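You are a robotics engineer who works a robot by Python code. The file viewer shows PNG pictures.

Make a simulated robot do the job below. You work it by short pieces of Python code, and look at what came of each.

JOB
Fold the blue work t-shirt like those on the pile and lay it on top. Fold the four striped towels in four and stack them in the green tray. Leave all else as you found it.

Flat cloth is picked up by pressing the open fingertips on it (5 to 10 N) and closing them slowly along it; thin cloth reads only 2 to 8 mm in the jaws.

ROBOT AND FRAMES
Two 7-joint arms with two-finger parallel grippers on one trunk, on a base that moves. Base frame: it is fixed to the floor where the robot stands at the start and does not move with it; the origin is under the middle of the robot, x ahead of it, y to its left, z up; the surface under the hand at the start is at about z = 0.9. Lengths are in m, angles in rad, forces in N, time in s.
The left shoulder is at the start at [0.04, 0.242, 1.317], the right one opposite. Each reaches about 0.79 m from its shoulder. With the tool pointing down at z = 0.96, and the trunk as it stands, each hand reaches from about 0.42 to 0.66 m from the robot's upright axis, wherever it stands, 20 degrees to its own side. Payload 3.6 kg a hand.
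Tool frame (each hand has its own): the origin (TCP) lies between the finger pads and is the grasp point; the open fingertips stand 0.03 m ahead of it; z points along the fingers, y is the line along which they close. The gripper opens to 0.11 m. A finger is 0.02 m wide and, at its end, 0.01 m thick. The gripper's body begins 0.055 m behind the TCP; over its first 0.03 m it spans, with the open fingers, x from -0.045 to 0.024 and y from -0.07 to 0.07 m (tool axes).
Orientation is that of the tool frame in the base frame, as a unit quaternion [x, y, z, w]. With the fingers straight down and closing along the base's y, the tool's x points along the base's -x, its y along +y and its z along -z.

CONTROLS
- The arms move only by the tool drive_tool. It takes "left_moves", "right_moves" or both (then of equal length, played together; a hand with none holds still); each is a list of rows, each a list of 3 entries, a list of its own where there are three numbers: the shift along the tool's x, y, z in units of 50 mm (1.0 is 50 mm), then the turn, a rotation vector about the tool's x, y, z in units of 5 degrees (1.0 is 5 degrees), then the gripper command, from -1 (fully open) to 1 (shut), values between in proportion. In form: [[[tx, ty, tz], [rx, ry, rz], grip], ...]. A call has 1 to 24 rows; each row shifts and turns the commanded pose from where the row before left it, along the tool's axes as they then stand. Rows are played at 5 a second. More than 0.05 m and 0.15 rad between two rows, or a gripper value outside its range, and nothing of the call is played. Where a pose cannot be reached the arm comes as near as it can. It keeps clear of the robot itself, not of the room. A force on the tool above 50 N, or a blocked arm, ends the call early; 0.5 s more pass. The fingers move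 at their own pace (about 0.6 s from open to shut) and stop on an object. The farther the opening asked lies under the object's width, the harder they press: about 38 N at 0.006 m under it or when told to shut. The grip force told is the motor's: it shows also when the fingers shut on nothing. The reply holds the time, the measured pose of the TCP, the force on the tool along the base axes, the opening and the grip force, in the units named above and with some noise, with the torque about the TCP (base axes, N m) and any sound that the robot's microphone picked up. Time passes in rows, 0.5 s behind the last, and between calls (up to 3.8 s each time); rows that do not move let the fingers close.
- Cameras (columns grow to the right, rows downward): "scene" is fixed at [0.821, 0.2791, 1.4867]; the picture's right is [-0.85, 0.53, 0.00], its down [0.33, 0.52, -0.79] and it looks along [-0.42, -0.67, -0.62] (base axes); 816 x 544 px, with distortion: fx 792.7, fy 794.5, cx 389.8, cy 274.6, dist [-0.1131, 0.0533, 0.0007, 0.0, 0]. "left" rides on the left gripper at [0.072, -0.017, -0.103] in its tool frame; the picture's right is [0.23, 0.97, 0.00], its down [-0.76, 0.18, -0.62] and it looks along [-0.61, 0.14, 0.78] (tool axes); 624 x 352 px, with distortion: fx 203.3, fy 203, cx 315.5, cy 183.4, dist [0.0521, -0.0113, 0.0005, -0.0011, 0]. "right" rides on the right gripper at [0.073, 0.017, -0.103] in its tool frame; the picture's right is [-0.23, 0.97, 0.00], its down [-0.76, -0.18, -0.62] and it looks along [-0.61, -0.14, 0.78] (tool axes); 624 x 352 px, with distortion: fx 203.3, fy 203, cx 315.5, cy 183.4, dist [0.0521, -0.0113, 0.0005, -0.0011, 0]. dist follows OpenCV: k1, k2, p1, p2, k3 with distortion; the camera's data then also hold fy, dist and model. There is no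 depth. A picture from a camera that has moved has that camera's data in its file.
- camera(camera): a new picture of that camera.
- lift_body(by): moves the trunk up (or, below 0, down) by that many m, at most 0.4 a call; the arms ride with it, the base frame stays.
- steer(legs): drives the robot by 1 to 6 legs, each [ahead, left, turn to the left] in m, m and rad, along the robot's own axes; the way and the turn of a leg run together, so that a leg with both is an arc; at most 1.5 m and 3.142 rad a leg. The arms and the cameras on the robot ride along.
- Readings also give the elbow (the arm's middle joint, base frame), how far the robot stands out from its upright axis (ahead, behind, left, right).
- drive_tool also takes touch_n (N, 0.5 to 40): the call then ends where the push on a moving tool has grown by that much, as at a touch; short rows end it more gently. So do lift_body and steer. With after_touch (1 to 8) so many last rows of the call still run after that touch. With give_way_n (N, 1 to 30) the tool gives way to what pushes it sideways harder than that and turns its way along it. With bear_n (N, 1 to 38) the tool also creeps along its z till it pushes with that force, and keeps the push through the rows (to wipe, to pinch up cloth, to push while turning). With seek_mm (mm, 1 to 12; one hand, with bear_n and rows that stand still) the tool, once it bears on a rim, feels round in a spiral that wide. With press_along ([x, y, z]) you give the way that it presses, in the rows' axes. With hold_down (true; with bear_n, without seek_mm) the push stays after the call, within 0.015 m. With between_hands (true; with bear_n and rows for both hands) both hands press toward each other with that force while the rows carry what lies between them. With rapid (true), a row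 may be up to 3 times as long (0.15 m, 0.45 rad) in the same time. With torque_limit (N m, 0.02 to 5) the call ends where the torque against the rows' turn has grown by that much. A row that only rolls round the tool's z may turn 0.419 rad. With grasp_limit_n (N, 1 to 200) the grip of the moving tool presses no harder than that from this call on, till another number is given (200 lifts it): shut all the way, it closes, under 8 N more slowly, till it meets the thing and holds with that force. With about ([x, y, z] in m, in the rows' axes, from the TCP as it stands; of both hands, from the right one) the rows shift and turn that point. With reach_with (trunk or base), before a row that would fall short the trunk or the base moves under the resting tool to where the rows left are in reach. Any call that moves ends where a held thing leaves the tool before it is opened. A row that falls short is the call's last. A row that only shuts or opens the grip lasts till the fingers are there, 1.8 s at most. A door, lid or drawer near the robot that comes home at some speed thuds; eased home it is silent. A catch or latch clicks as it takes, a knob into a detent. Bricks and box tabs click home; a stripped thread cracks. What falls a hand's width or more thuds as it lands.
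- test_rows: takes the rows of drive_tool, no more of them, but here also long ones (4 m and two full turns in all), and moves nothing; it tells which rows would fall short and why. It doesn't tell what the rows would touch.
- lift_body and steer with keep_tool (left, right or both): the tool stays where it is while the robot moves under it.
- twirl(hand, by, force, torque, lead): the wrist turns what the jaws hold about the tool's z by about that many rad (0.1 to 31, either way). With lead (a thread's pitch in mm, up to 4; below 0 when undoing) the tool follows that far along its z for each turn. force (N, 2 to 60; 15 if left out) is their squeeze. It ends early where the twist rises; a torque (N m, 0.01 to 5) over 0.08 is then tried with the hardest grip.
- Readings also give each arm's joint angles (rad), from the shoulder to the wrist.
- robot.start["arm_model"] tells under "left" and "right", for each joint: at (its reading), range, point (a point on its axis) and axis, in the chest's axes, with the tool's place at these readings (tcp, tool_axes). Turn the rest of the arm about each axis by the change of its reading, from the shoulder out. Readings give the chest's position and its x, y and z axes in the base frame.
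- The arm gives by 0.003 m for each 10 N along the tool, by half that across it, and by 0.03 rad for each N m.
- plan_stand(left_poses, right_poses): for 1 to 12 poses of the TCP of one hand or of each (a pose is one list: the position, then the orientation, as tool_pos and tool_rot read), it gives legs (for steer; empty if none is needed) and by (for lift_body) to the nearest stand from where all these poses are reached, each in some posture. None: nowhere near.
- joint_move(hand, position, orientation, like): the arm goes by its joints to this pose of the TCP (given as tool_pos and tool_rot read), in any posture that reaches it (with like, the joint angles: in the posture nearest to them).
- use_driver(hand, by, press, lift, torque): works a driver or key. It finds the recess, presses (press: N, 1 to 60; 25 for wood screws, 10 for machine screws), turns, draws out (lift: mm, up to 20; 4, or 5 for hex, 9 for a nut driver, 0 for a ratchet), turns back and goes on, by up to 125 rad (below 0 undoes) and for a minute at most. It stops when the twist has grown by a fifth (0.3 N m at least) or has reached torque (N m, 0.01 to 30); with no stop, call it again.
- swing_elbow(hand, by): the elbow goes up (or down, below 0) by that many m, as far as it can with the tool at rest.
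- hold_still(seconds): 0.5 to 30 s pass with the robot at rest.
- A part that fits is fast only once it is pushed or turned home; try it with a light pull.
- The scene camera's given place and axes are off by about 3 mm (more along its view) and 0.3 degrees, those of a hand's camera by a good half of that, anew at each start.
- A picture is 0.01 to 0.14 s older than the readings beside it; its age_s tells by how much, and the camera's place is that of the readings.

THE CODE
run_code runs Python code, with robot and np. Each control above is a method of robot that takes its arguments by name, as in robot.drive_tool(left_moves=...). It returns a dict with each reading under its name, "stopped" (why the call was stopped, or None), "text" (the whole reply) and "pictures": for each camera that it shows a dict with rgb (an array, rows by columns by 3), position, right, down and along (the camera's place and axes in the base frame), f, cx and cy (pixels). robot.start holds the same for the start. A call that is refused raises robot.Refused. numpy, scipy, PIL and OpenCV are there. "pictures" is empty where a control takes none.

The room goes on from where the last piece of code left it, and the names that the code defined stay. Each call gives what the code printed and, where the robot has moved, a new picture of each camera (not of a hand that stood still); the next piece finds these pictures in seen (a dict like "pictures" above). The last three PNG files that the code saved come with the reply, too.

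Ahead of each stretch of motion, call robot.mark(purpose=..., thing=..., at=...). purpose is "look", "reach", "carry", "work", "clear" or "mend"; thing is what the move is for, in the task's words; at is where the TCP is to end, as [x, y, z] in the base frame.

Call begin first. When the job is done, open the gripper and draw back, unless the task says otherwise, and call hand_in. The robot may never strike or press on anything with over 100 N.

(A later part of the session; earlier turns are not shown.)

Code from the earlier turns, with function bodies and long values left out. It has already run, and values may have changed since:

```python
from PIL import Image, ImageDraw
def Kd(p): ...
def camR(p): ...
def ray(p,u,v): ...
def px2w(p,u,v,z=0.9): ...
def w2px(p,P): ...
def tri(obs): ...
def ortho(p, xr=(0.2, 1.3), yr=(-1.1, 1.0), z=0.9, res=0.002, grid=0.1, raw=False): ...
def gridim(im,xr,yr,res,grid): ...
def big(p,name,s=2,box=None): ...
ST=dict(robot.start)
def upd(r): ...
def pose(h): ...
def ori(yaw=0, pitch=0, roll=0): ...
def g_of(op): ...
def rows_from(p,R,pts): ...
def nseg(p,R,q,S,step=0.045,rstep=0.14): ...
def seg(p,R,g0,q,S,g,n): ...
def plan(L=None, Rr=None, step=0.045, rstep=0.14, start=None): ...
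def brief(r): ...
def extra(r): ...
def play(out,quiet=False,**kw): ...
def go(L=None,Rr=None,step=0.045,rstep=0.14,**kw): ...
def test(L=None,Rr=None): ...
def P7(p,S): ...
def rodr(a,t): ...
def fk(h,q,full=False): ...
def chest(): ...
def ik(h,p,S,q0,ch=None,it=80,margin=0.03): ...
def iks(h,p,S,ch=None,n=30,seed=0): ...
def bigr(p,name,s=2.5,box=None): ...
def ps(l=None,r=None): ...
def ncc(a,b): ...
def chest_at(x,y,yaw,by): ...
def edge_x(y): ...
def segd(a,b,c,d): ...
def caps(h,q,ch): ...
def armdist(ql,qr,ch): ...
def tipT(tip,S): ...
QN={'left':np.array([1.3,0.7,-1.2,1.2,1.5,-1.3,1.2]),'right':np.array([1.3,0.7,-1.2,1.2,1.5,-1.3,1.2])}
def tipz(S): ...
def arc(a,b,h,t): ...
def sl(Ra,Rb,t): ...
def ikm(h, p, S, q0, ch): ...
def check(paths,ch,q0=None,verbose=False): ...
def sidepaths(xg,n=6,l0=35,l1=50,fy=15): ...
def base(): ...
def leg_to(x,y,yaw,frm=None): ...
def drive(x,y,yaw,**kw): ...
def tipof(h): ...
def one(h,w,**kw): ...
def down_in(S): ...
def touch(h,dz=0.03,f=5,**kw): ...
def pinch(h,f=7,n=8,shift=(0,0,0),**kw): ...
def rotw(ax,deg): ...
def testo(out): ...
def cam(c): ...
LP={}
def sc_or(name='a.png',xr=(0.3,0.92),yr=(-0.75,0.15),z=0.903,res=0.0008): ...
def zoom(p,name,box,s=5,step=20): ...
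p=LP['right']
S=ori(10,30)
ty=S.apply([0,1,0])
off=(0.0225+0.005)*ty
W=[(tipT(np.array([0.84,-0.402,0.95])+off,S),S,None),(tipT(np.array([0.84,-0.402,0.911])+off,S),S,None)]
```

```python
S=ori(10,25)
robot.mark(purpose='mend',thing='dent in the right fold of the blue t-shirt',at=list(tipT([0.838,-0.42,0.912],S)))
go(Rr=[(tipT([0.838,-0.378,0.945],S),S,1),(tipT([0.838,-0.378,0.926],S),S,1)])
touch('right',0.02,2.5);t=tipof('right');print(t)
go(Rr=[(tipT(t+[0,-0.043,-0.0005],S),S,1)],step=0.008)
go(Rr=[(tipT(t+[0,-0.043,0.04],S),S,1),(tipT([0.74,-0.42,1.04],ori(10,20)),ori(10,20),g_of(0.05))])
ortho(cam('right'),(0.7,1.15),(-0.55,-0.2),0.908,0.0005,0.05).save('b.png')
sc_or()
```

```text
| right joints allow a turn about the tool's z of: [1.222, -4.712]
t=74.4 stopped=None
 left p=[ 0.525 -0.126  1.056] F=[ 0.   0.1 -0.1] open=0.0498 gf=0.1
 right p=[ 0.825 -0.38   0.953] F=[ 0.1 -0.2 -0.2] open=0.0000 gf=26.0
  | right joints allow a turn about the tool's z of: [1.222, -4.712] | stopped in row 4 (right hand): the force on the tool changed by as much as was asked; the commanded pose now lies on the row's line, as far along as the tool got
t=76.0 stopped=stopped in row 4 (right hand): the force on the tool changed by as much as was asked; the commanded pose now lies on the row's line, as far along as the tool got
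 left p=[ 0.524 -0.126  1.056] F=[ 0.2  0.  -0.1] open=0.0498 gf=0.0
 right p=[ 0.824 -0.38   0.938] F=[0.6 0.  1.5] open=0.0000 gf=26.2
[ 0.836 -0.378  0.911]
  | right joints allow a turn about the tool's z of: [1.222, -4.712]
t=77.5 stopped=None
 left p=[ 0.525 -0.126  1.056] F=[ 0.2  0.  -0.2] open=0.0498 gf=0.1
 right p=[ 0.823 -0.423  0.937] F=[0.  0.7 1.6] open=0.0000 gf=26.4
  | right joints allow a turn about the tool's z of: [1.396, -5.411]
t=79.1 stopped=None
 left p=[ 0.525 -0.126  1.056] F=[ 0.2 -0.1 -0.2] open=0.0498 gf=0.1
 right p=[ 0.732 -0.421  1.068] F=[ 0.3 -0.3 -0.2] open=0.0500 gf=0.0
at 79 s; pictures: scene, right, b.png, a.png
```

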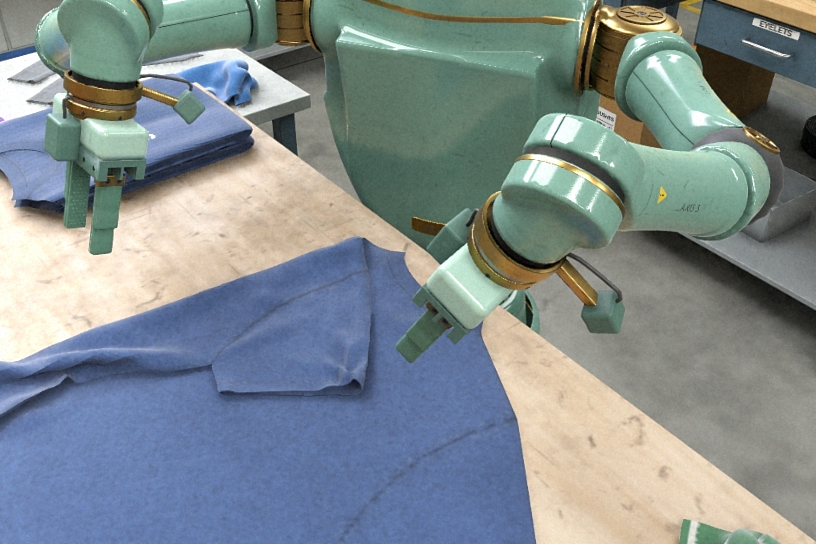

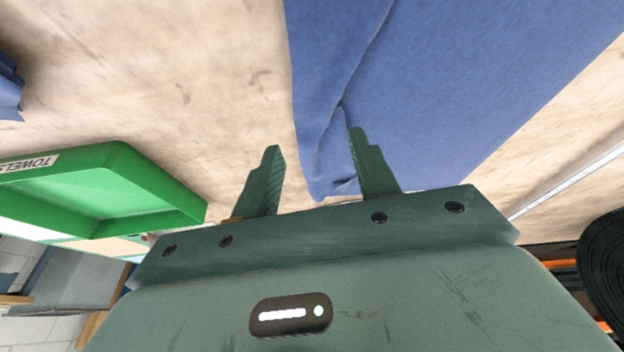

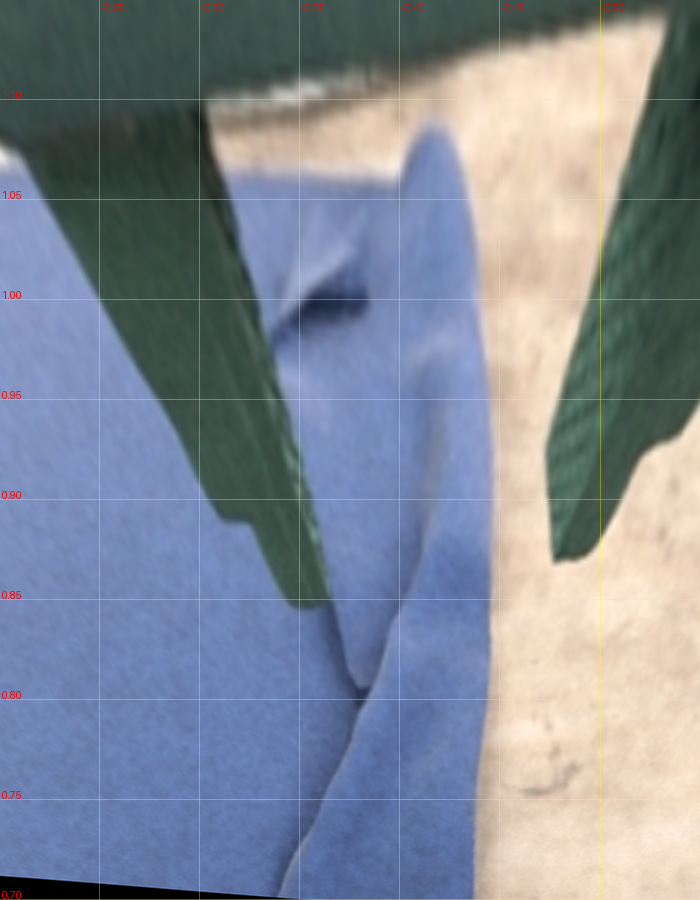

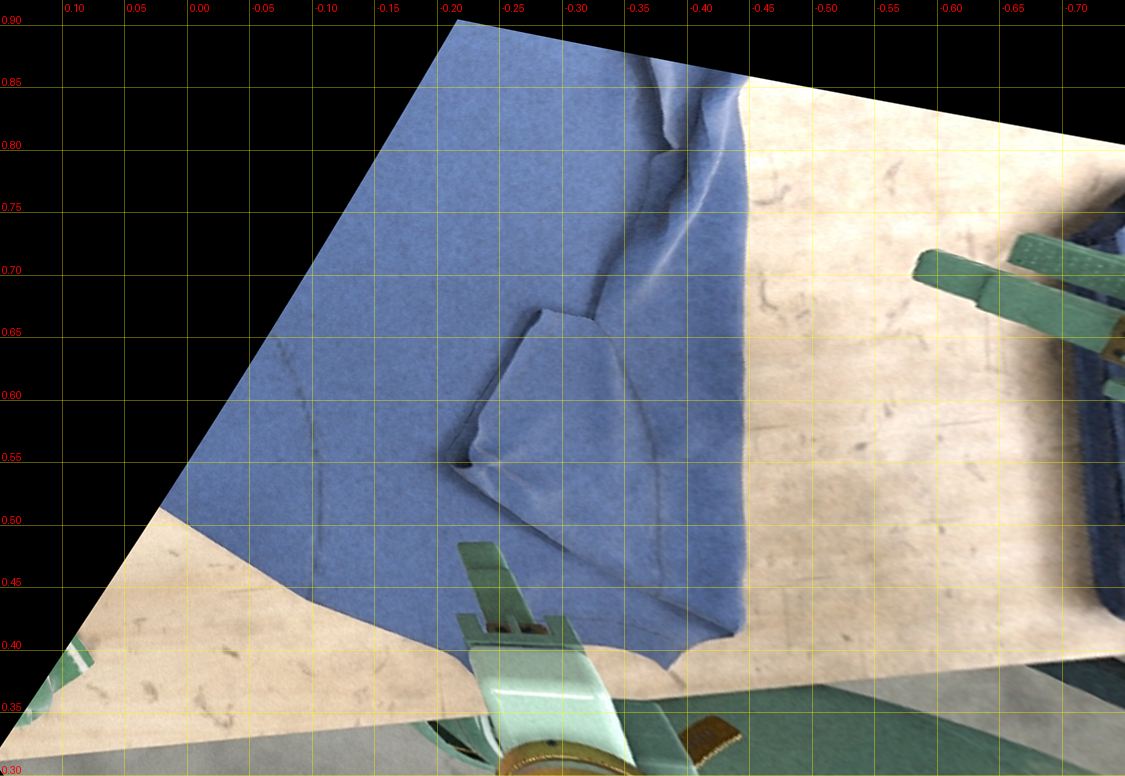

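```python
def tri_path(a,m,b,t):
    a,m,b=map(np.array,(a,m,b))
    return a+(m-a)*2*t if t<0.5 else m+(b-m)*(2*t-1)
def sidepathsL(xg,n=6,l0=0,l1=-60,fy=-18):
    Lp=[];Rp=[]
    for t in np.linspace(0,1,n+1):
        S=sl(ori(-90,l0),ori(-90,l1),t); Rp.append((tipT(tri_path([0.565,0.048,0.902],[0.565,-0.16,1.10],[0.565,-0.37,0.925],t),S),S))
        S=ori(fy,45); Lp.append((tipT(tri_path([xg,-0.10,0.908],[xg,-0.165,0.96],[xg,-0.222,0.92],t),S),S))
    return {'left':Lp,'right':Rp}
q0={'left':QN['left'],'right':np.array([1.6,0,-1.2,1.2,2.1,-1.5,2.0])}
for by in(-0.21,-0.27):
 for yaw in(-30,-35,-40):
  for y0 in(-0.02,0.02,0.06):
    ch=chest_at(edge_x(y0)-0.25,y0,yaw,by)
    print(by,yaw,y0,[(xg,check(sidepathsL(xg,l0=-10),ch,q0)) for xg in(0.94,0.97)])
```

```text
-0.21 -30 -0.02 [(0.94, ({'left': 0.0002, 'right': 0.0791}, 0.038, 1.042, 0.03)), (0.97, ({'left': 0.0214, 'right': 0.0791}, 0.03, 1.042, 0.03))]
-0.21 -30 0.02 [(0.94, ({'left': 0.0194, 'right': 0.045}, 0.017, 1.05, 0.03)), (0.97, ({'left': 0.0471, 'right': 0.045}, -0.017, 1.062, 0.03))]
-0.21 -30 0.06 [(0.94, ({'left': 0.0481, 'right': 0.0352}, -0.015, 1.059, 0.03)), (0.97, ({'left': 0.0737, 'right': 0.0352}, -0.072, 1.073, 0.03))]
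-0.21 -35 -0.02 [(0.94, ({'left': 0.0002, 'right': 0.1057}, 0.074, 1.046, 0.03)), (0.97, ({'left': 0.0002, 'right': 0.1057}, 0.06, 1.049, 0.03))]
-0.21 -35 0.02 [(0.94, ({'left': 0.0002, 'right': 0.0914}, 0.052, 1.047, 0.03)), (0.97, ({'left': 0.0246, 'right': 0.0914}, 0.046, 1.053, 0.03))]
-0.21 -35 0.06 [(0.94, ({'left': 0.0241, 'right': 0.0687}, 0.033, 1.052, 0.03)), (0.97, ({'left': 0.0522, 'right': 0.0687}, 0.012, 1.057, 0.03))]
-0.21 -40 -0.02 [(0.94, ({'left': 0.0001, 'right': 0.1382}, 0.09, 1.049, 0.03)), (0.97, ({'left': 0.0002, 'right': 0.1382}, 0.077, 1.05, 0.03))]
-0.21 -40 0.02 [(0.94, ({'left': 0.0002, 'right': 0.1291}, 0.088, 1.048, 0.03)), (0.97, ({'left': 0.0014, 'right': 0.1291}, 0.081, 1.051, 0.03))]
-0.21 -40 0.06 [(0.94, ({'left': 0.0016, 'right': 0.1091}, 0.07, 1.049, 0.03)), (0.97, ({'left': 0.0298, 'right': 0.1091}, 0.065, 1.053, 0.03))]
-0.27 -30 -0.02 [(0.94, ({'left': 0.0002, 'right': 0.0714}, 0.047, 0.978, 0.03)), (0.97, ({'left': 0.0017, 'right': 0.0714}, 0.028, 0.978, 0.03))]
-0.27 -30 0.02 [(0.94, ({'left': 0.001, 'right': 0.0443}, 0.031, 1.007, 0.03)), (0.97, ({'left': 0.0261, 'right': 0.0443}, 0.007, 1.007, 0.03))]
-0.27 -30 0.06 [(0.94, ({'left': 0.0271, 'right': 0.0324}, 0.008, 1.019, 0.03)), (0.97, ({'left': 0.0518, 'right': 0.0324}, -0.029, 1.02, 0.03))]
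-0.27 -35 -0.02 [(0.94, ({'left': 0.0002, 'right': 0.104}, 0.058, 1.005, 0.03)), (0.97, ({'left': 0.0002, 'right': 0.104}, 0.046, 1.009, 0.03))]
-0.27 -35 0.02 [(0.94, ({'left': 0.0002, 'right': 0.0728}, 0.051, 1.008, 0.03)), (0.97, ({'left': 0.0043, 'right': 0.0728}, 0.036, 1.013, 0.03))]
-0.27 -35 0.06 [(0.94, ({'left': 0.0051, 'right': 0.0561}, 0.043, 1.012, 0.03)), (0.97, ({'left': 0.0305, 'right': 0.0561}, 0.022, 1.02, 0.03))]
-0.27 -40 -0.02 [(0.94, ({'left': 0.0002, 'right': 0.1528}, 0.1, 1.008, 0.03)), (0.97, ({'left': 0.0002, 'right': 0.1528}, 0.089, 1.008, 0.03))]
-0.27 -40 0.02 [(0.94, ({'left': 0.0002, 'right': 0.1273}, 0.087, 1.007, 0.03)), (0.97, ({'left': 0.0002, 'right': 0.1273}, 0.076, 1.01, 0.03))]
-0.27 -40 0.06 [(0.94, ({'left': 0.0002, 'right': 0.1045}, 0.077, 1.009, 0.03)), (0.97, ({'left': 0.0085, 'right': 0.1045}, 0.068, 1.014, 0.03))]
at 79 s; pictures: none, as the robot has not moved
```

```python
def sidepathsL(xg,n=6,l0=-35,l1=-50,fy=-18,ny=-90,sg=1):
    Lp=[];Rp=[]
    for t in np.linspace(0,1,n+1):
        S=sl(ori(ny,sg*l0),ori(ny,sg*l1),t); Rp.append((tipT(tri_path([0.56,0.055,0.907],[0.56,-0.165,1.08],[0.56,-0.38,0.92],t),S),S))
        S=ori(fy,45); Lp.append((tipT(tri_path([xg,-0.105,0.908],[xg,-0.175,0.96],[xg-0.01,-0.25,0.92],t),S),S))
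    return {'left':Lp,'right':Rp}
for by in(-0.21,-0.26):
 for yaw in(-30,-35,-40):
  for y0 in(-0.03,0.0,0.03):
    ch=chest_at(edge_x(y0)-0.25,y0,yaw,by)
    print(by,yaw,y0,[(xg,check(sidepathsL(xg,l0=-38,l1=-45,ny=90,sg=-1),ch,{'left':QN['left'],'right':np.array([1.6,-0.3,-1.3,1.2,2.1,-1.5,-0.2])})) for xg in(0.94,0.97)])
```

```text
-0.21 -30 -0.03 [(0.94, ({'left': 0.0002, 'right': 0.0132}, 0.043, 1.045, 0.03)), (0.97, ({'left': 0.0213, 'right': 0.0132}, 0.04, 1.047, 0.03))]
-0.21 -30 0.0 [(0.94, ({'left': 0.0123, 'right': 0.0002}, 0.031, 1.043, 0.03)), (0.97, ({'left': 0.0418, 'right': 0.0002}, 0.026, 1.043, 0.03))]
-0.21 -30 0.03 [(0.94, ({'left': 0.0358, 'right': 0.0014}, 0.03, 1.031, 0.03)), (0.97, ({'left': 0.0622, 'right': 0.0014}, 0.02, 1.031, 0.03))]
-0.21 -35 -0.03 [(0.94, ({'left': 0.0002, 'right': 0.0564}, 0.061, 1.046, 0.03)), (0.97, ({'left': 0.0002, 'right': 0.0564}, 0.065, 1.049, 0.03))]
-0.21 -35 0.0 [(0.94, ({'left': 0.0001, 'right': 0.0404}, 0.061, 1.046, 0.03)), (0.97, ({'left': 0.0171, 'right': 0.0404}, 0.063, 1.051, 0.03))]
-0.21 -35 0.03 [(0.94, ({'left': 0.0103, 'right': 0.0197}, 0.047, 1.048, 0.03)), (0.97, ({'left': 0.0395, 'right': 0.0197}, 0.044, 1.056, 0.03))]
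-0.21 -40 -0.03 [(0.94, ({'left': 0.0001, 'right': 0.1012}, 0.093, 1.05, 0.03)), (0.97, ({'left': 0.0002, 'right': 0.1012}, 0.102, 1.05, 0.03))]
-0.21 -40 0.0 [(0.94, ({'left': 0.0002, 'right': 0.0856}, 0.08, 1.048, 0.03)), (0.97, ({'left': 0.0001, 'right': 0.0856}, 0.086, 1.05, 0.03))]
-0.21 -40 0.03 [(0.94, ({'left': 0.0002, 'right': 0.0572}, 0.068, 1.048, 0.03)), (0.97, ({'left': 0.0147, 'right': 0.0572}, 0.073, 1.052, 0.03))]
-0.26 -30 -0.03 [(0.94, ({'left': 0.0002, 'right': 0.0109}, 0.043, 1.013, 0.03)), (0.97, ({'left': 0.0039, 'right': 0.0109}, 0.042, 1.015, 0.03))]
-0.26 -30 0.0 [(0.94, ({'left': 0.0002, 'right': 0.0001}, 0.033, 1.016, 0.03)), (0.97, ({'left': 0.0233, 'right': 0.0001}, 0.03, 1.017, 0.03))]
-0.26 -30 0.03 [(0.94, ({'left': 0.0195, 'right': 0.0001}, 0.032, 1.007, 0.03)), (0.97, ({'left': 0.042, 'right': 0.0001}, 0.027, 1.007, 0.05))]
-0.26 -35 -0.03 [(0.94, ({'left': 0.0002, 'right': 0.0675}, 0.065, 1.012, 0.03)), (0.97, ({'left': 0.0002, 'right': 0.0675}, 0.068, 1.016, 0.03))]
-0.26 -35 0.0 [(0.94, ({'left': 0.0002, 'right': 0.031}, 0.061, 1.013, 0.03)), (0.97, ({'left': 0.0015, 'right': 0.031}, 0.063, 1.018, 0.03))]
-0.26 -35 0.03 [(0.94, ({'left': 0.0002, 'right': 0.0074}, 0.046, 1.016, 0.03)), (0.97, ({'left': 0.0218, 'right': 0.0074}, 0.045, 1.022, 0.03))]
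-0.26 -40 -0.03 [(0.94, ({'left': 0.0002, 'right': 0.1065}, 0.093, 1.015, 0.03)), (0.97, ({'left': 0.0002, 'right': 0.1065}, 0.087, 1.015, 0.03))]
-0.26 -40 0.0 [(0.94, ({'left': 0.0002, 'right': 0.074}, 0.081, 1.014, 0.03)), (0.97, ({'left': 0.0002, 'right': 0.074}, 0.081, 1.016, 0.03))]
-0.26 -40 0.03 [(0.94, ({'left': 0.0002, 'right': 0.0545}, 0.07, 1.014, 0.03)), (0.97, ({'left': 0.0002, 'right': 0.0545}, 0.078, 1.019, 0.03))]
at 79 s; pictures: none, as the robot has not moved
```

```python
def sidepathsL(xg,n=6,fy=-20):
    Lp=[];Rp=[]
    for t in np.linspace(0,1,n+1):
        S=sl(ori(58,38),ori(80,45),t); Rp.append((tipT(tri_path([0.575,0.05,0.907],[0.57,-0.165,1.08],[0.57,-0.38,0.92],t),S),S))
        S=ori(fy,45); Lp.append((tipT(tri_path([xg,-0.105,0.908],[xg,-0.175,0.96],[xg-0.005,-0.25,0.92],t),S),S))
    return {'left':Lp,'right':Rp}
for by in(-0.21,-0.26):
 for yaw in(-30,-35,-40):
  for y0 in(-0.05,-0.02,0.01):
    ch=chest_at(edge_x(y0)-0.247,y0,yaw,by)
    print(by,yaw,y0,[(xg,check(sidepathsL(xg),ch,{'left':QN['left'],'right':np.array([1.6,-0.3,-1.3,1.2,2.1,-1.5,0.2])})) for xg in(0.96,0.985)])
```

```text
-0.21 -30 -0.05 [(0.96, ({'left': 0.0002, 'right': 0.0079}, 0.041, 1.03, 0.03)), (0.985, ({'left': 0.0233, 'right': 0.0079}, 0.027, 1.03, 0.03))]
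-0.21 -30 -0.02 [(0.96, ({'left': 0.0182, 'right': 0.0002}, 0.043, 1.032, 0.03)), (0.985, ({'left': 0.0433, 'right': 0.0002}, 0.026, 1.032, 0.03))]
-0.21 -30 0.01 [(0.96, ({'left': 0.0393, 'right': 0.0}, 0.049, 1.03, 0.15)), (0.985, ({'left': 0.0624, 'right': 0.0}, 0.025, 1.03, 0.15))]
-0.21 -35 -0.05 [(0.96, ({'left': 0.0002, 'right': 0.0591}, 0.075, 1.026, 0.03)), (0.985, ({'left': 0.0002, 'right': 0.0591}, 0.063, 1.026, 0.03))]
-0.21 -35 -0.02 [(0.96, ({'left': 0.0001, 'right': 0.0182}, 0.059, 1.047, 0.03)), (0.985, ({'left': 0.0188, 'right': 0.0182}, 0.046, 1.048, 0.03))]
-0.21 -35 0.01 [(0.96, ({'left': 0.0144, 'right': 0.0002}, 0.054, 1.031, 0.03)), (0.985, ({'left': 0.0403, 'right': 0.0002}, 0.038, 1.031, 0.03))]
-0.21 -40 -0.05 [(0.96, ({'left': 0.0001, 'right': 0.1006}, 0.08, 1.024, 0.03)), (0.985, ({'left': 0.0002, 'right': 0.1006}, 0.069, 1.024, 0.03))]
-0.21 -40 -0.02 [(0.96, ({'left': 0.0002, 'right': 0.0643}, 0.086, 1.019, 0.03)), (0.985, ({'left': 0.0002, 'right': 0.0643}, 0.075, 1.019, 0.03))]
-0.21 -40 0.01 [(0.96, ({'left': 0.0002, 'right': 0.0444}, 0.083, 1.041, 0.03)), (0.985, ({'left': 0.0153, 'right': 0.0444}, 0.07, 1.041, 0.03))]
-0.26 -30 -0.05 [(0.96, ({'left': 0.0002, 'right': 0.0086}, 0.029, 0.999, 0.03)), (0.985, ({'left': 0.0055, 'right': 0.0086}, 0.016, 0.999, 0.03))]
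-0.26 -30 -0.02 [(0.96, ({'left': 0.0022, 'right': 0.0}, 0.034, 1.005, 0.06)), (0.985, ({'left': 0.0243, 'right': 0.0}, 0.019, 1.005, 0.06))]
-0.26 -30 0.01 [(0.96, ({'left': 0.0225, 'right': 0.0}, 0.044, 1.01, 0.03)), (0.985, ({'left': 0.0441, 'right': 0.0}, 0.026, 1.01, 0.03))]
-0.26 -35 -0.05 [(0.96, ({'left': 0.0002, 'right': 0.0547}, 0.054, 1.006, 0.03)), (0.985, ({'left': 0.0002, 'right': 0.0547}, 0.044, 1.006, 0.03))]
-0.26 -35 -0.02 [(0.96, ({'left': 0.0002, 'right': 0.0182}, 0.045, 1.014, 0.03)), (0.985, ({'left': 0.0024, 'right': 0.0182}, 0.034, 1.014, 0.03))]
-0.26 -35 0.01 [(0.96, ({'left': 0.0002, 'right': 0.0001}, 0.043, 1.016, 0.03)), (0.985, ({'left': 0.0223, 'right': 0.0001}, 0.03, 1.021, 0.03))]
-0.26 -40 -0.05 [(0.96, ({'left': 0.0002, 'right': 0.1016}, 0.072, 1.016, 0.03)), (0.985, ({'left': 0.0, 'right': 0.1016}, 0.063, 1.016, 0.03))]
-0.26 -40 -0.02 [(0.96, ({'left': 0.0002, 'right': 0.0724}, 0.074, 1.014, 0.03)), (0.985, ({'left': 0.0002, 'right': 0.0724}, 0.065, 1.016, 0.03))]
-0.26 -40 0.01 [(0.96, ({'left': 0.0002, 'right': 0.0437}, 0.066, 1.014, 0.03)), (0.985, ({'left': 0.0006, 'right': 0.0437}, 0.056, 1.018, 0.03))]
at 79 s; pictures: none, as the robot has not moved
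```

```python
robot.mark(purpose='reach',thing='left sleeve and side edge of the blue t-shirt',at=[0.56,0.03,0.97])
drive(0.079,-0.002,-33)
r=upd(robot.lift_body(by=-0.045));print(ST['chest position'],ST['chest axes'][0])
SR0=ori(58,38);SL0=ori(-20,45)
Lw=[(tipT([0.96,-0.11,0.95],SL0),SL0,g_of(0.032))];Rw=[(tipT([0.57,0.04,0.955],SR0),SR0,g_of(0.042))]
out=plan(Lw,Rw)
if testo(out): play(out)
```

```text
t=83.2 stopped=None
 left p=[ 0.671 -0.181  1.056] F=[ 0.2 -0.1 -0.2] open=0.0498 gf=0.0
 right p=[ 0.478 -0.485  1.068] F=[-0.1 -0.2  0. ] open=0.0500 gf=0.1
  | cut short: leg 1
 base [ 0.073 -0.003] -31.9
[0.1549, -0.0532, 1.0653] [0.8151, -0.5086, -0.2774]
every row is in reach
  | left joints allow a turn about the tool's z of: [3.84, -2.094] | right joints allow a turn about the tool's z of: [3.142, -3.491]
t=87.9 stopped=None
 left p=[ 0.94  -0.103  0.971] F=[-0.4  0.5 -0.2] open=0.0318 gf=0.0
 right p=[0.561 0.024 0.979] F=[ 0.2 -0.7  0.2] open=0.0410 gf=0.0
at 88 s; pictures: scene, right, left
```

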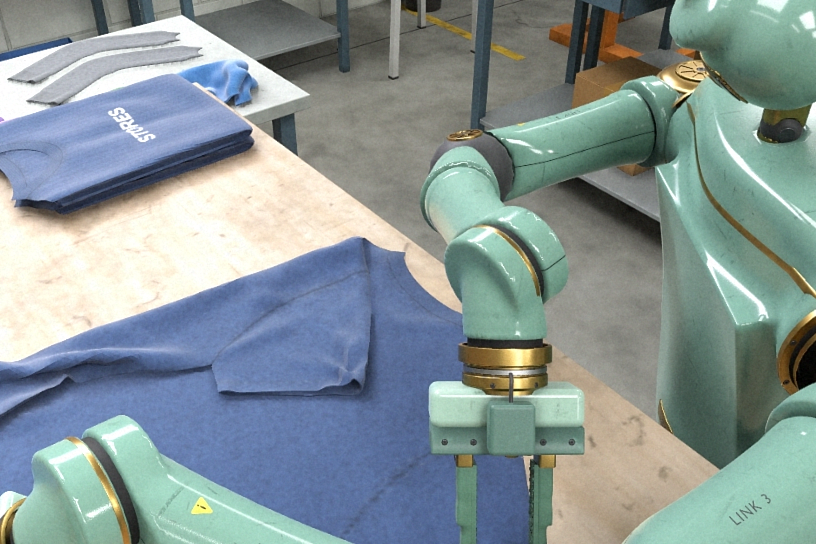

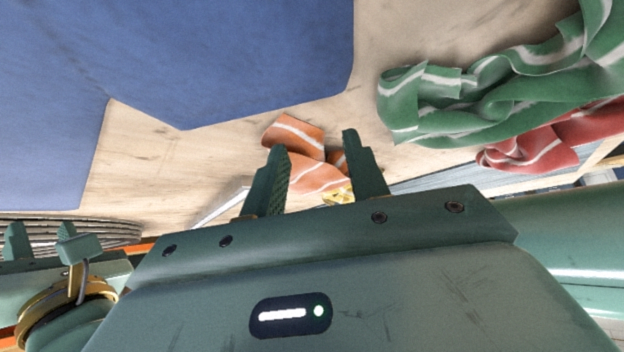

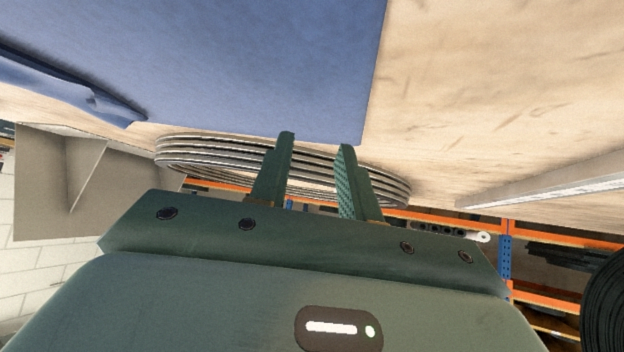

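```python
def fingers(h,I,xr,yr,res,tip=None,S=None,op=None):
    d=ImageDraw.Draw(I,'RGBA')
    if S is None: S=pose(h)[1]
    if tip is None: tip=tipof(h)
    op=ST[h+'_opening'] if op is None else op
    for sg in(-1,1):
        pts=[tip+S.apply([a,sg*(op/2+b),0]) for a,b in((-0.01,0),(0.01,0),(0.01,0.01),(-0.01,0.01))]
        d.polygon([((yr[1]-p[1])/res,(xr[1]-p[0])/res) for p in pts],outline=(255,0,255,255))
    return I
def view(c,name,xr,yr,z=0.902,res=0.0005,hands=(),fresh=True,grid=0.05):
    p=cam(c) if fresh else LP[c]
    I=ortho(p,xr,yr,z,res,grid)
    for h in hands: fingers(h,I,xr,yr,res)
    I.save(name)
view('right','a.png',(0.45,0.72),(-0.12,0.16),hands=['right'],res=0.0004)
view('left','b.png',(0.85,1.12),(-0.25,0.03),hands=['left'],res=0.0004)
print(px2w(LP['right'],346,92,0.902),px2w(LP['right'],183,130,0.902),px2w(LP['right'],110,98,0.902),px2w(LP['left'],387,0,0.902),px2w(LP['left'],362,146,0.902))
```

```text
[0.553 0.07  0.902] [ 0.684 -0.012  0.902] [ 0.665 -0.061  0.902] [ 0.897 -0.076  0.902] [ 1.079 -0.079  0.902]
at 88 s; pictures: a.png, b.png
```

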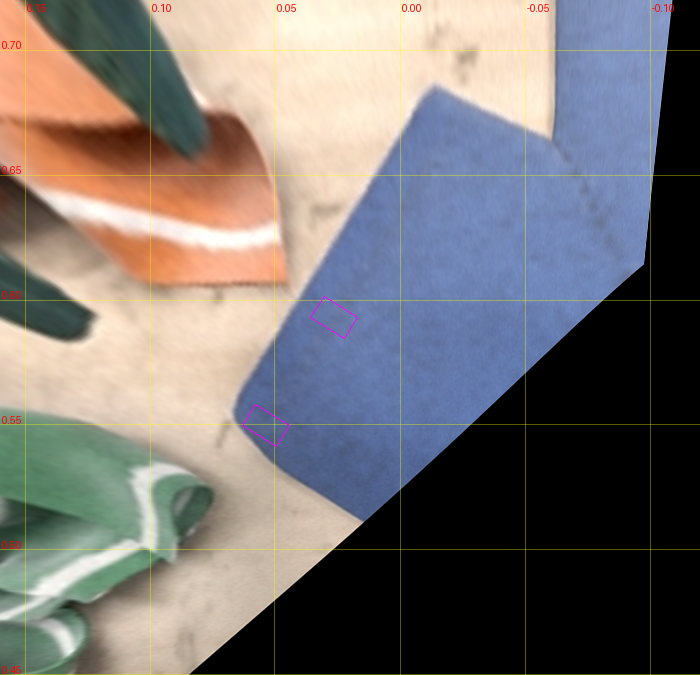

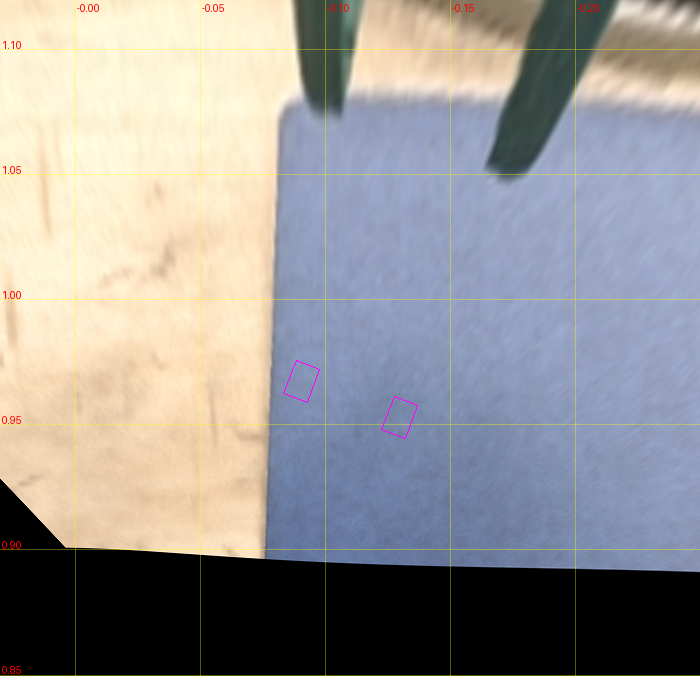

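```python
go([(tipT([0.96,-0.104,0.918],SL0),SL0,None)],[(tipT([0.578,0.045,0.917],SR0),SR0,None)])
touch('right',quiet=True);print(tipof('right'))
pinch('right',n=7)
p=cam('left');print(px2w(p,*w2px(p,[0.92,-0.077,0.902])[0],0.902))
view('left','b.png',(0.85,1.12),(-0.25,0.03),hands=['left'],res=0.0004,fresh=False)
```

```text
| left joints allow a turn about the tool's z of: [4.014, -2.094] | right joints allow a turn about the tool's z of: [2.967, -3.491]
t=88.7 stopped=None
 left p=[ 0.94  -0.097  0.94 ] F=[-0.3  0.2 -0.1] open=0.0318 gf=0.1
 right p=[0.568 0.029 0.941] F=[ 0.  -0.2  0.5] open=0.0410 gf=0.2
[0.579 0.045 0.909]
  | right joints allow a turn about the tool's z of: [2.967, -3.491]
t=97.8 stopped=None
 left p=[ 0.94  -0.097  0.94 ] F=[-0.1  0.4 -0.1] open=0.0318 gf=0.1
 right p=[0.569 0.029 0.932] F=[ 0.3 -0.4  6.4] open=0.0046 gf=4.7
[ 0.92  -0.077  0.902]
at 98 s; pictures: scene, right, left, b.png
```

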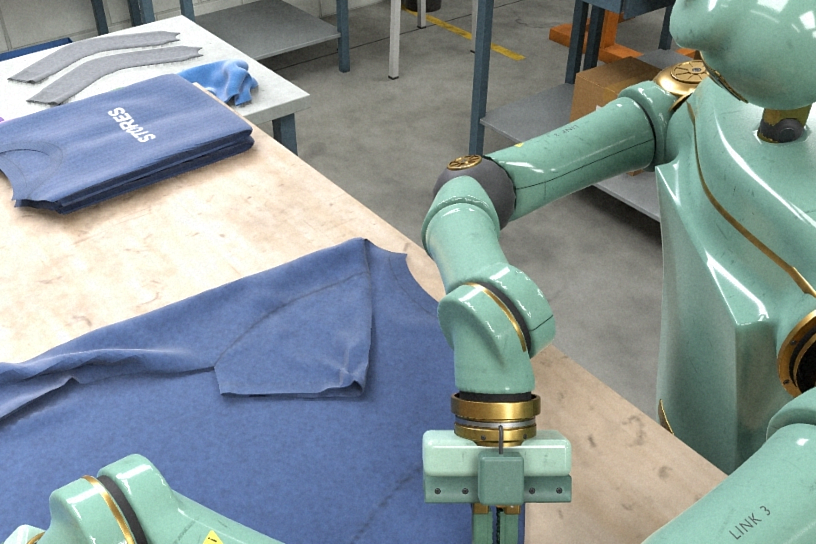

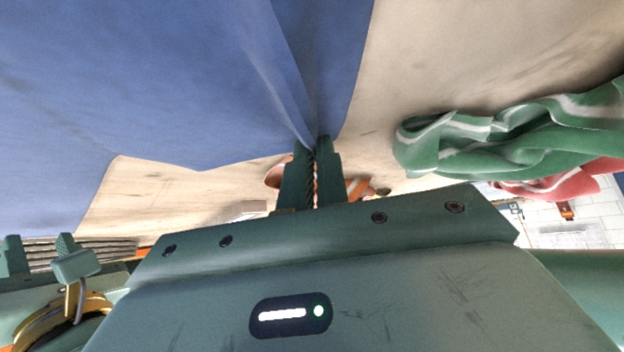

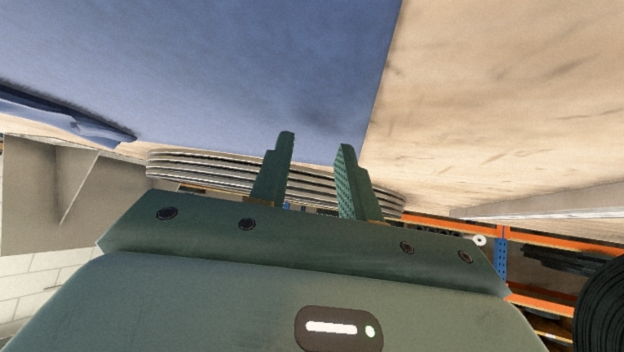

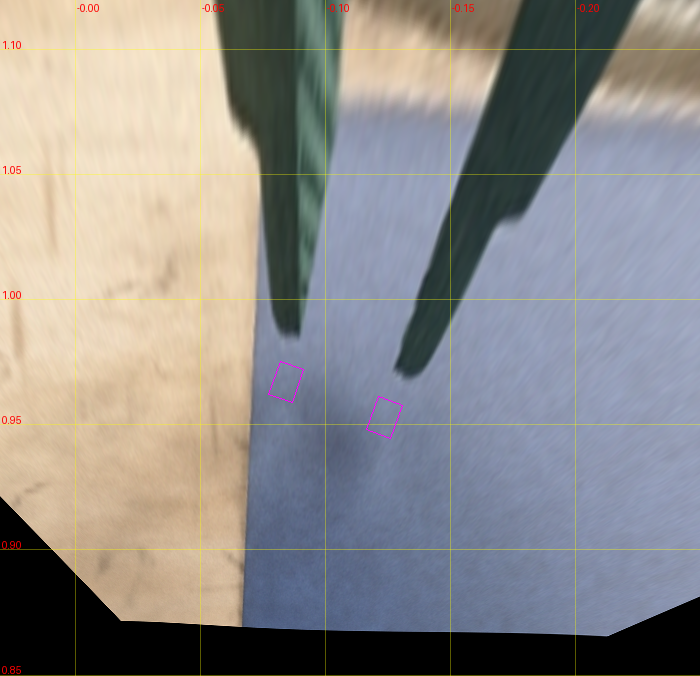

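```python
go([(tipT([0.96,-0.097,0.914],SL0),SL0,None)],quiet=True)
touch('left',quiet=True);print(tipof('left'))
pinch('left',n=6,shift=-0.008*SL0.apply([0,1,0]));print(tipof('left'))
```

```text
[ 0.96  -0.097  0.907]
  | left joints allow a turn about the tool's z of: [4.014, -2.094]
t=101.5 stopped=None
 left p=[ 0.937 -0.096  0.928] F=[0.2 1.9 6.7] open=0.0018 gf=37.7
 right p=[0.569 0.029 0.932] F=[ 0.8 -0.9  1.9] open=0.0045 gf=4.3
[ 0.957 -0.103  0.907]
at 102 s; pictures: scene, left
```

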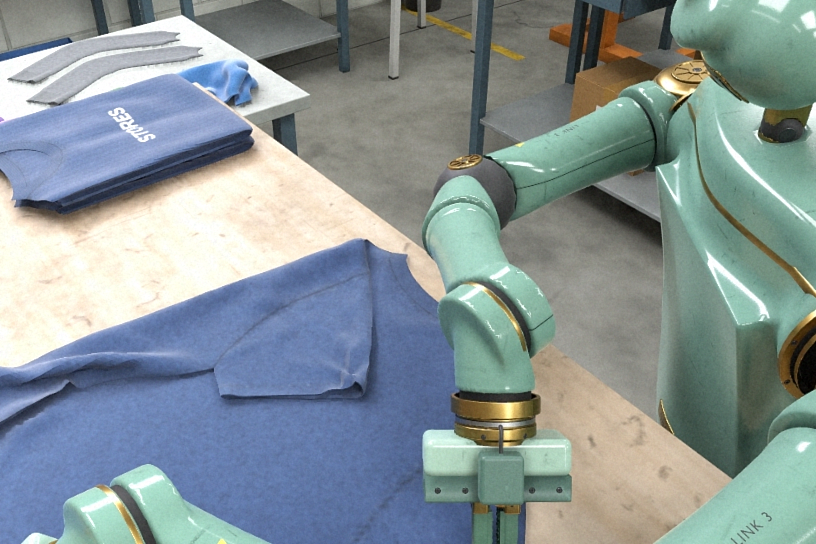

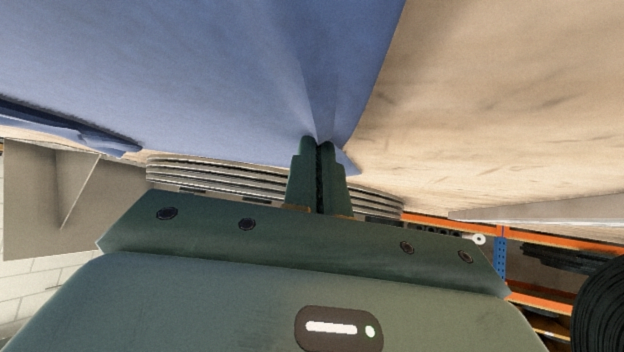

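```python
SR1=ori(80,45);SRm=sl(SR0,SR1,0.5)
out=plan([(tipT([0.957,-0.128,0.935],SL0),SL0,1),(tipT([0.957,-0.157,0.957],SL0),SL0,1),(tipT([0.957,-0.185,0.94],SL0),SL0,1),(tipT([0.957,-0.208,0.918],SL0),SL0,1)],
         [(tipT([0.578,-0.045,0.995],sl(SR0,SR1,0.25)),sl(SR0,SR1,0.25),1),(tipT([0.577,-0.15,1.072],SRm),SRm,1),(tipT([0.576,-0.235,1.0],SR1),SR1,1),(tipT([0.575,-0.312,0.924],SR1),SR1,1)],step=0.03)
print(len(out['left']))
if testo(out):
    robot.mark(purpose='work',thing='fold the left side of the blue t-shirt in',at=list(out['right'][-1][0]))
    play(out)
sc_or()
```

```text
18
every row is in reach
  | left joints allow a turn about the tool's z of: [3.84, -2.269] | right joints allow a turn about the tool's z of: [3.84, -2.967]
t=105.6 stopped=None
 left p=[ 0.938 -0.202  0.935] F=[-0.3  0.6 -0.1] open=0.0018 gf=37.7
 right p=[ 0.572 -0.333  0.945] F=[0.3 0.  0. ] open=0.0043 gf=4.3
at 106 s; pictures: scene, right, left, a.png
```

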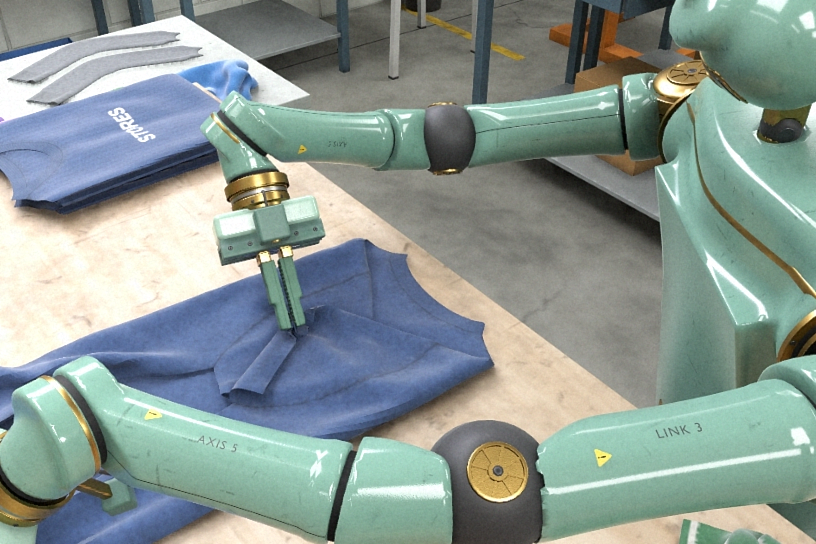

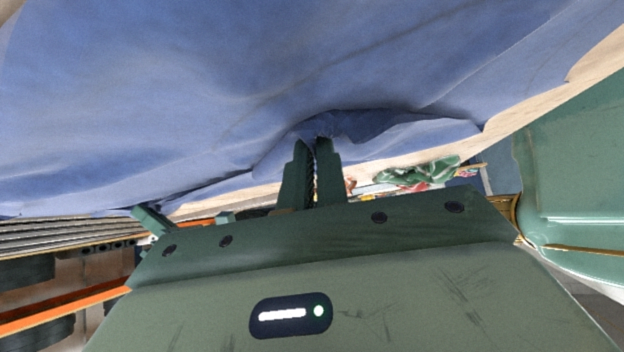

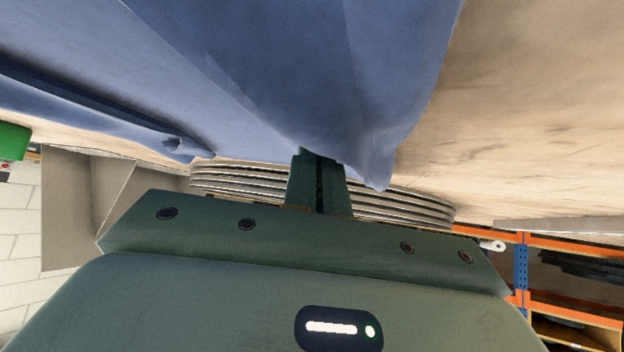

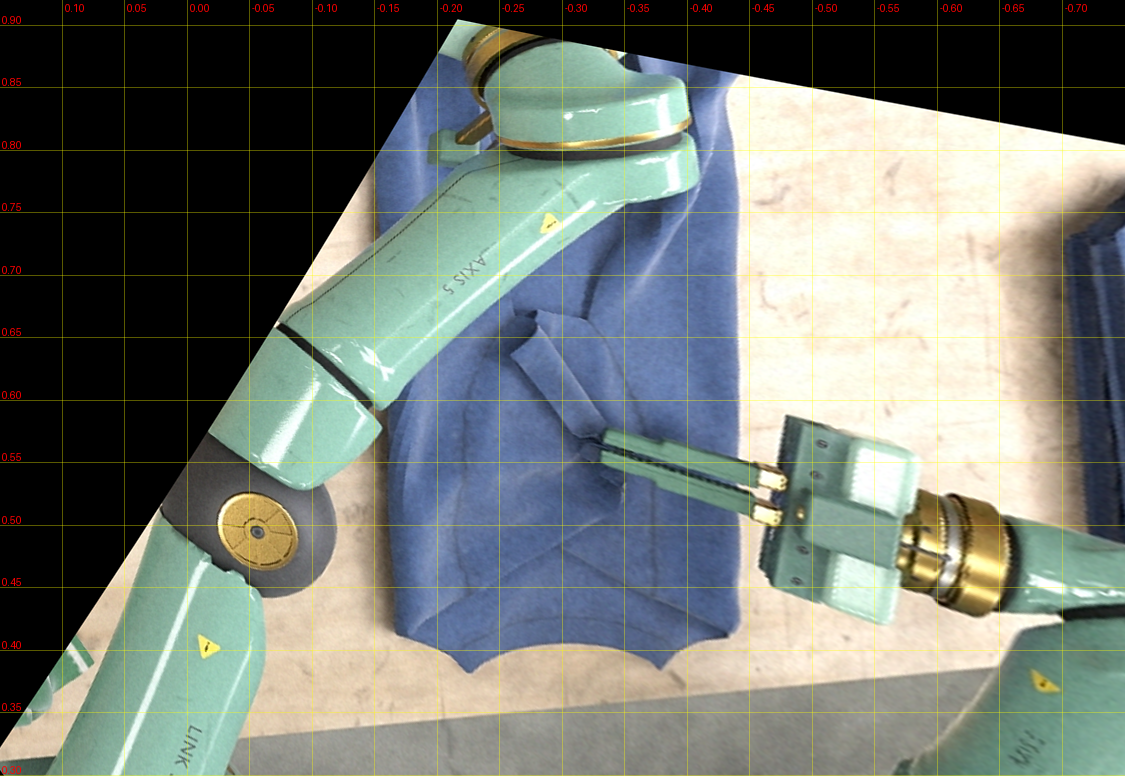

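```python
p=cam('left')
print([px2w(p,*uv,0.906) for uv in((465,0),(440,75),(397,148),(210,158))])
zoom(p,'a.png',(220,0,500,220),4)
```

```text
[array([ 0.862, -0.158,  0.906]), array([ 0.886, -0.154,  0.906]), array([ 0.96 , -0.153,  0.906]), array([ 1.072, -0.39 ,  0.906])]
at 106 s; pictures: a.png
```

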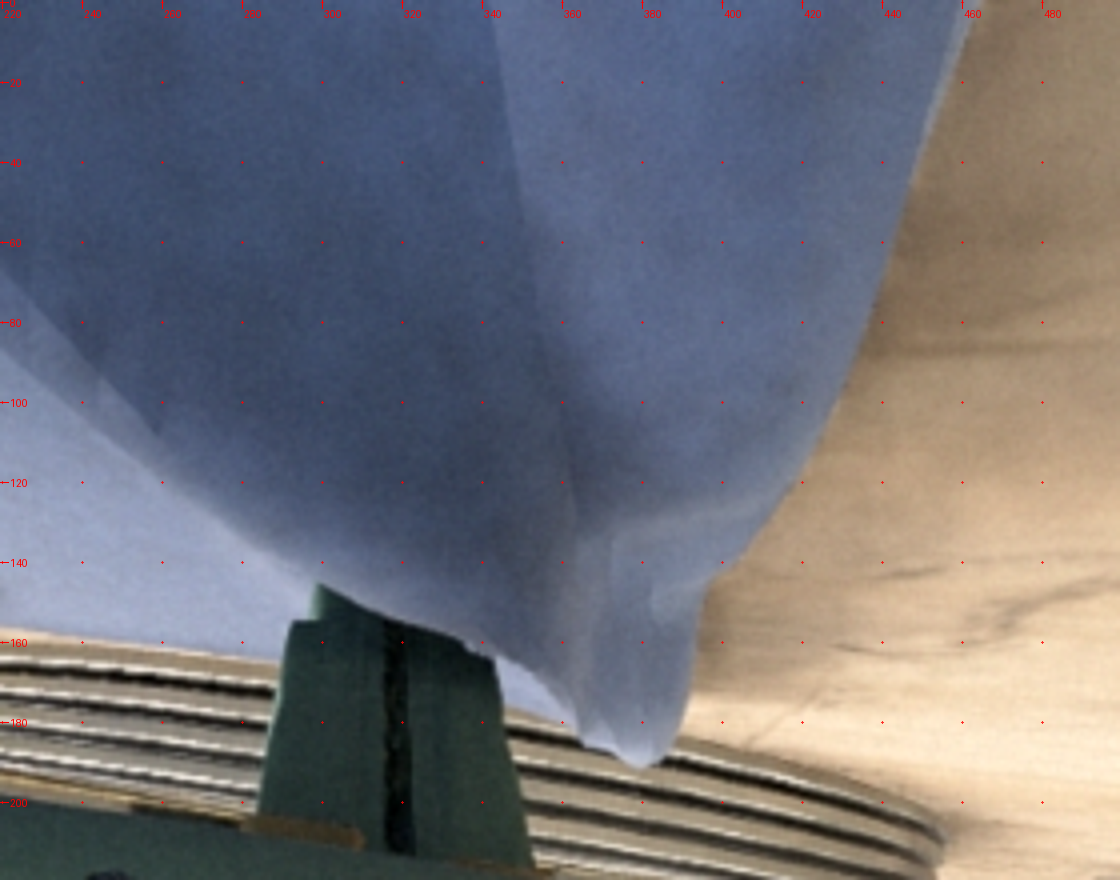

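```python
go([(tipT([0.957,-0.235,0.919],SL0),SL0,1)],[(tipT([0.572,-0.322,0.924],SR1),SR1,1)],step=0.01)
SL1=ori(-26,45)
out=plan([(tipT([0.957,-0.238,0.919],SL0),SL0,g_of(0.014),3),(tipT([0.945,-0.295,0.919],SL1),SL1,None),(tipT([0.90,-0.28,0.98],ori(-24,38)),ori(-24,38),None)],
         [(tipT([0.572,-0.325,0.924],SR1),SR1,g_of(0.014),3),(tipT([0.565,-0.385,0.924],SR1),SR1,None),(tipT([0.55,-0.40,0.99],ori(65,38)),ori(65,38),None)],step=0.015)
print(len(out['left']))
if testo(out):
    robot.mark(purpose='clear',thing='left flap of the blue t-shirt',at=list(out['right'][-1][0]))
    play(out)
sc_or()
```

```text
| left joints allow a turn about the tool's z of: [0.0, 0.0] | right joints allow a turn about the tool's z of: [3.84, -2.967]
t=107.0 stopped=None
 left p=[ 0.936 -0.227  0.94 ] F=[-0.2  0.5 -0.2] open=0.0018 gf=38.0
 right p=[ 0.569 -0.343  0.946] F=[0.4 0.  0.1] open=0.0043 gf=4.2
14
left hand would fall short: row 1, 4, 5, 6, 7, 8 (row 1: the arm is stretched; short by 0.004 m and 0.0 rad; the last pose is in reach with the trunk moved by -0.05 m; with reach_with the robot looks for a place from which the rows are in reach)
at 108 s; pictures: scene, right, left, a.png
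```

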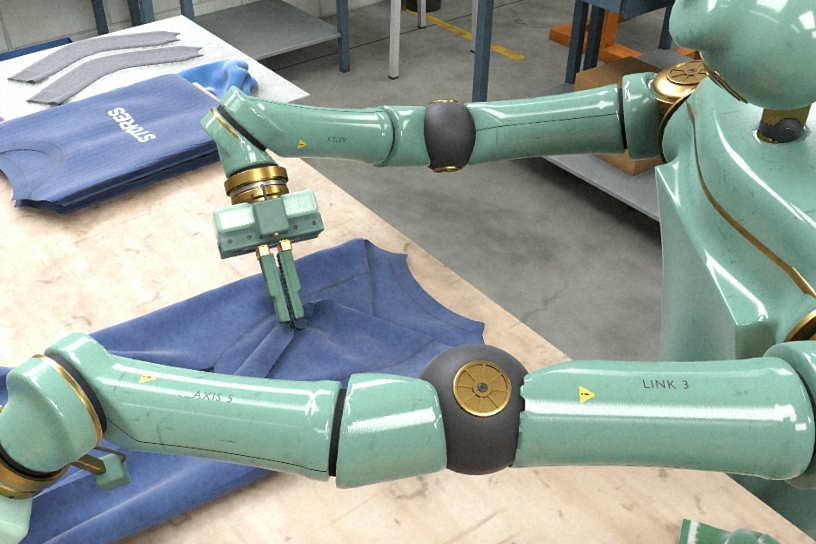

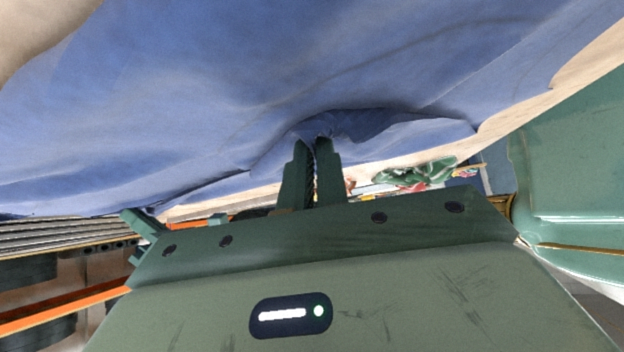

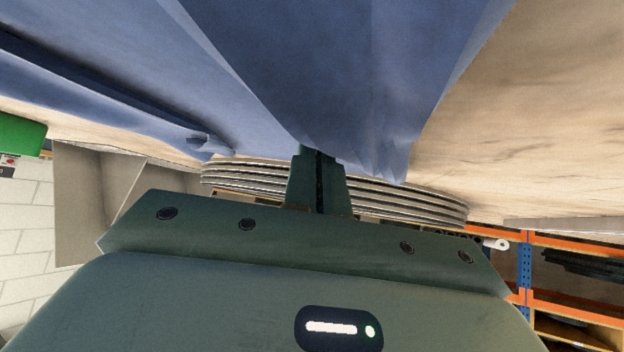

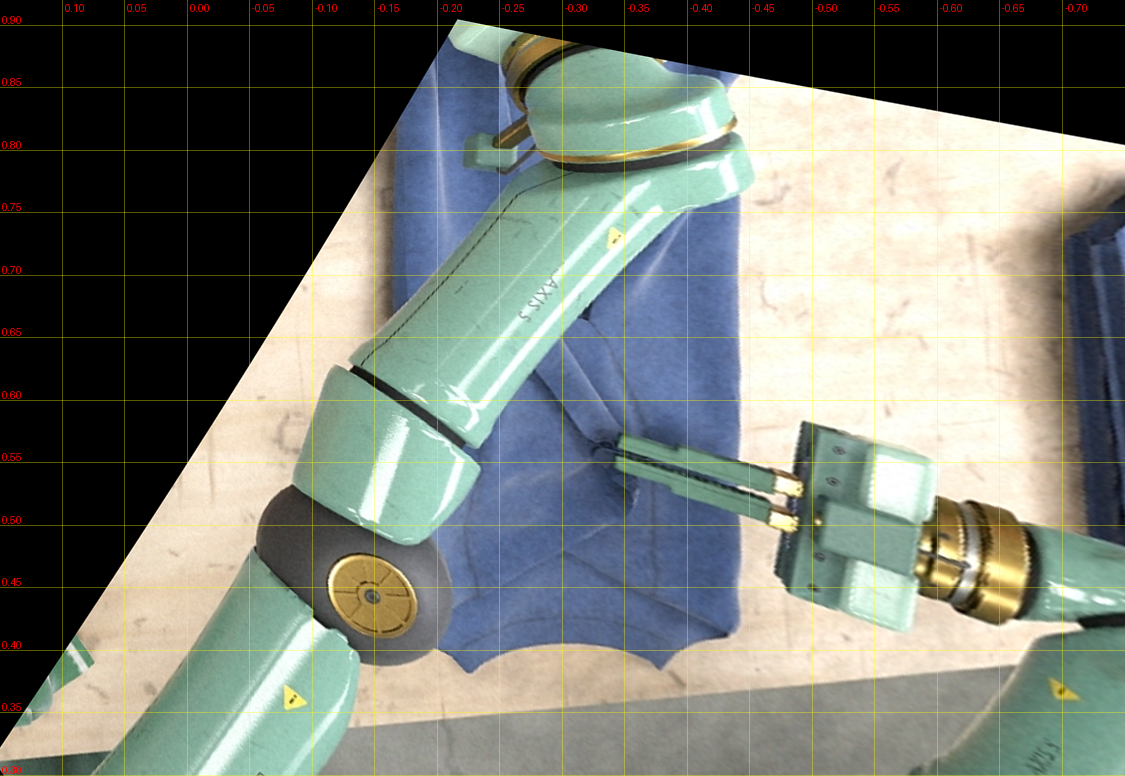

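```python
out=plan([(tipT([0.955,-0.235,0.919],SL0),SL0,g_of(0.014),3),(tipT([0.92,-0.292,0.919],SL1),SL1,None),(tipT([0.88,-0.28,0.98],ori(-24,38)),ori(-24,38),None)],
         [(tipT([0.572,-0.325,0.924],SR1),SR1,g_of(0.014),3),(tipT([0.565,-0.385,0.924],SR1),SR1,None),(tipT([0.55,-0.40,0.99],ori(65,38)),ori(65,38),None)],step=0.015)
if testo(out):
    robot.mark(purpose='clear',thing='left flap of the blue t-shirt',at=list(out['right'][-1][0]))
    play(out)
    go([(tipT([0.68,-0.10,1.05],ori(-25,20)),ori(-25,20),g_of(0.05))],[(tipT([0.46,-0.50,1.05],ori(-10,20)),ori(-10,20),g_of(0.05))])
sc_or()
view('left','b.png',(0.7,1.15),(-0.55,-0.05),z=0.906,res=0.0006)
```

```text
every row is in reach
  | left joints allow a turn about the tool's z of: [4.014, -1.92] | right joints allow a turn about the tool's z of: [3.665, -3.316]
t=110.6 stopped=None
 left p=[ 0.863 -0.272  1.003] F=[ 0.1  0.3 -0.3] open=0.0136 gf=0.1
 right p=[ 0.541 -0.417  1.013] F=[ 0.7 -0.8 -0.4] open=0.0139 gf=0.0
  | left joints allow a turn about the tool's z of: [5.236, -1.745] | right joints allow a turn about the tool's z of: [2.443, -4.712]
t=113.2 stopped=None
 left p=[ 0.671 -0.095  1.078] F=[-0.1  0.1 -0.2] open=0.0496 gf=0.1
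 right p=[ 0.45  -0.498  1.078] F=[-0.1 -0.2  0.2] open=0.0498 gf=0.0
at 113 s; pictures: scene, right, left, a.png, b.png
```

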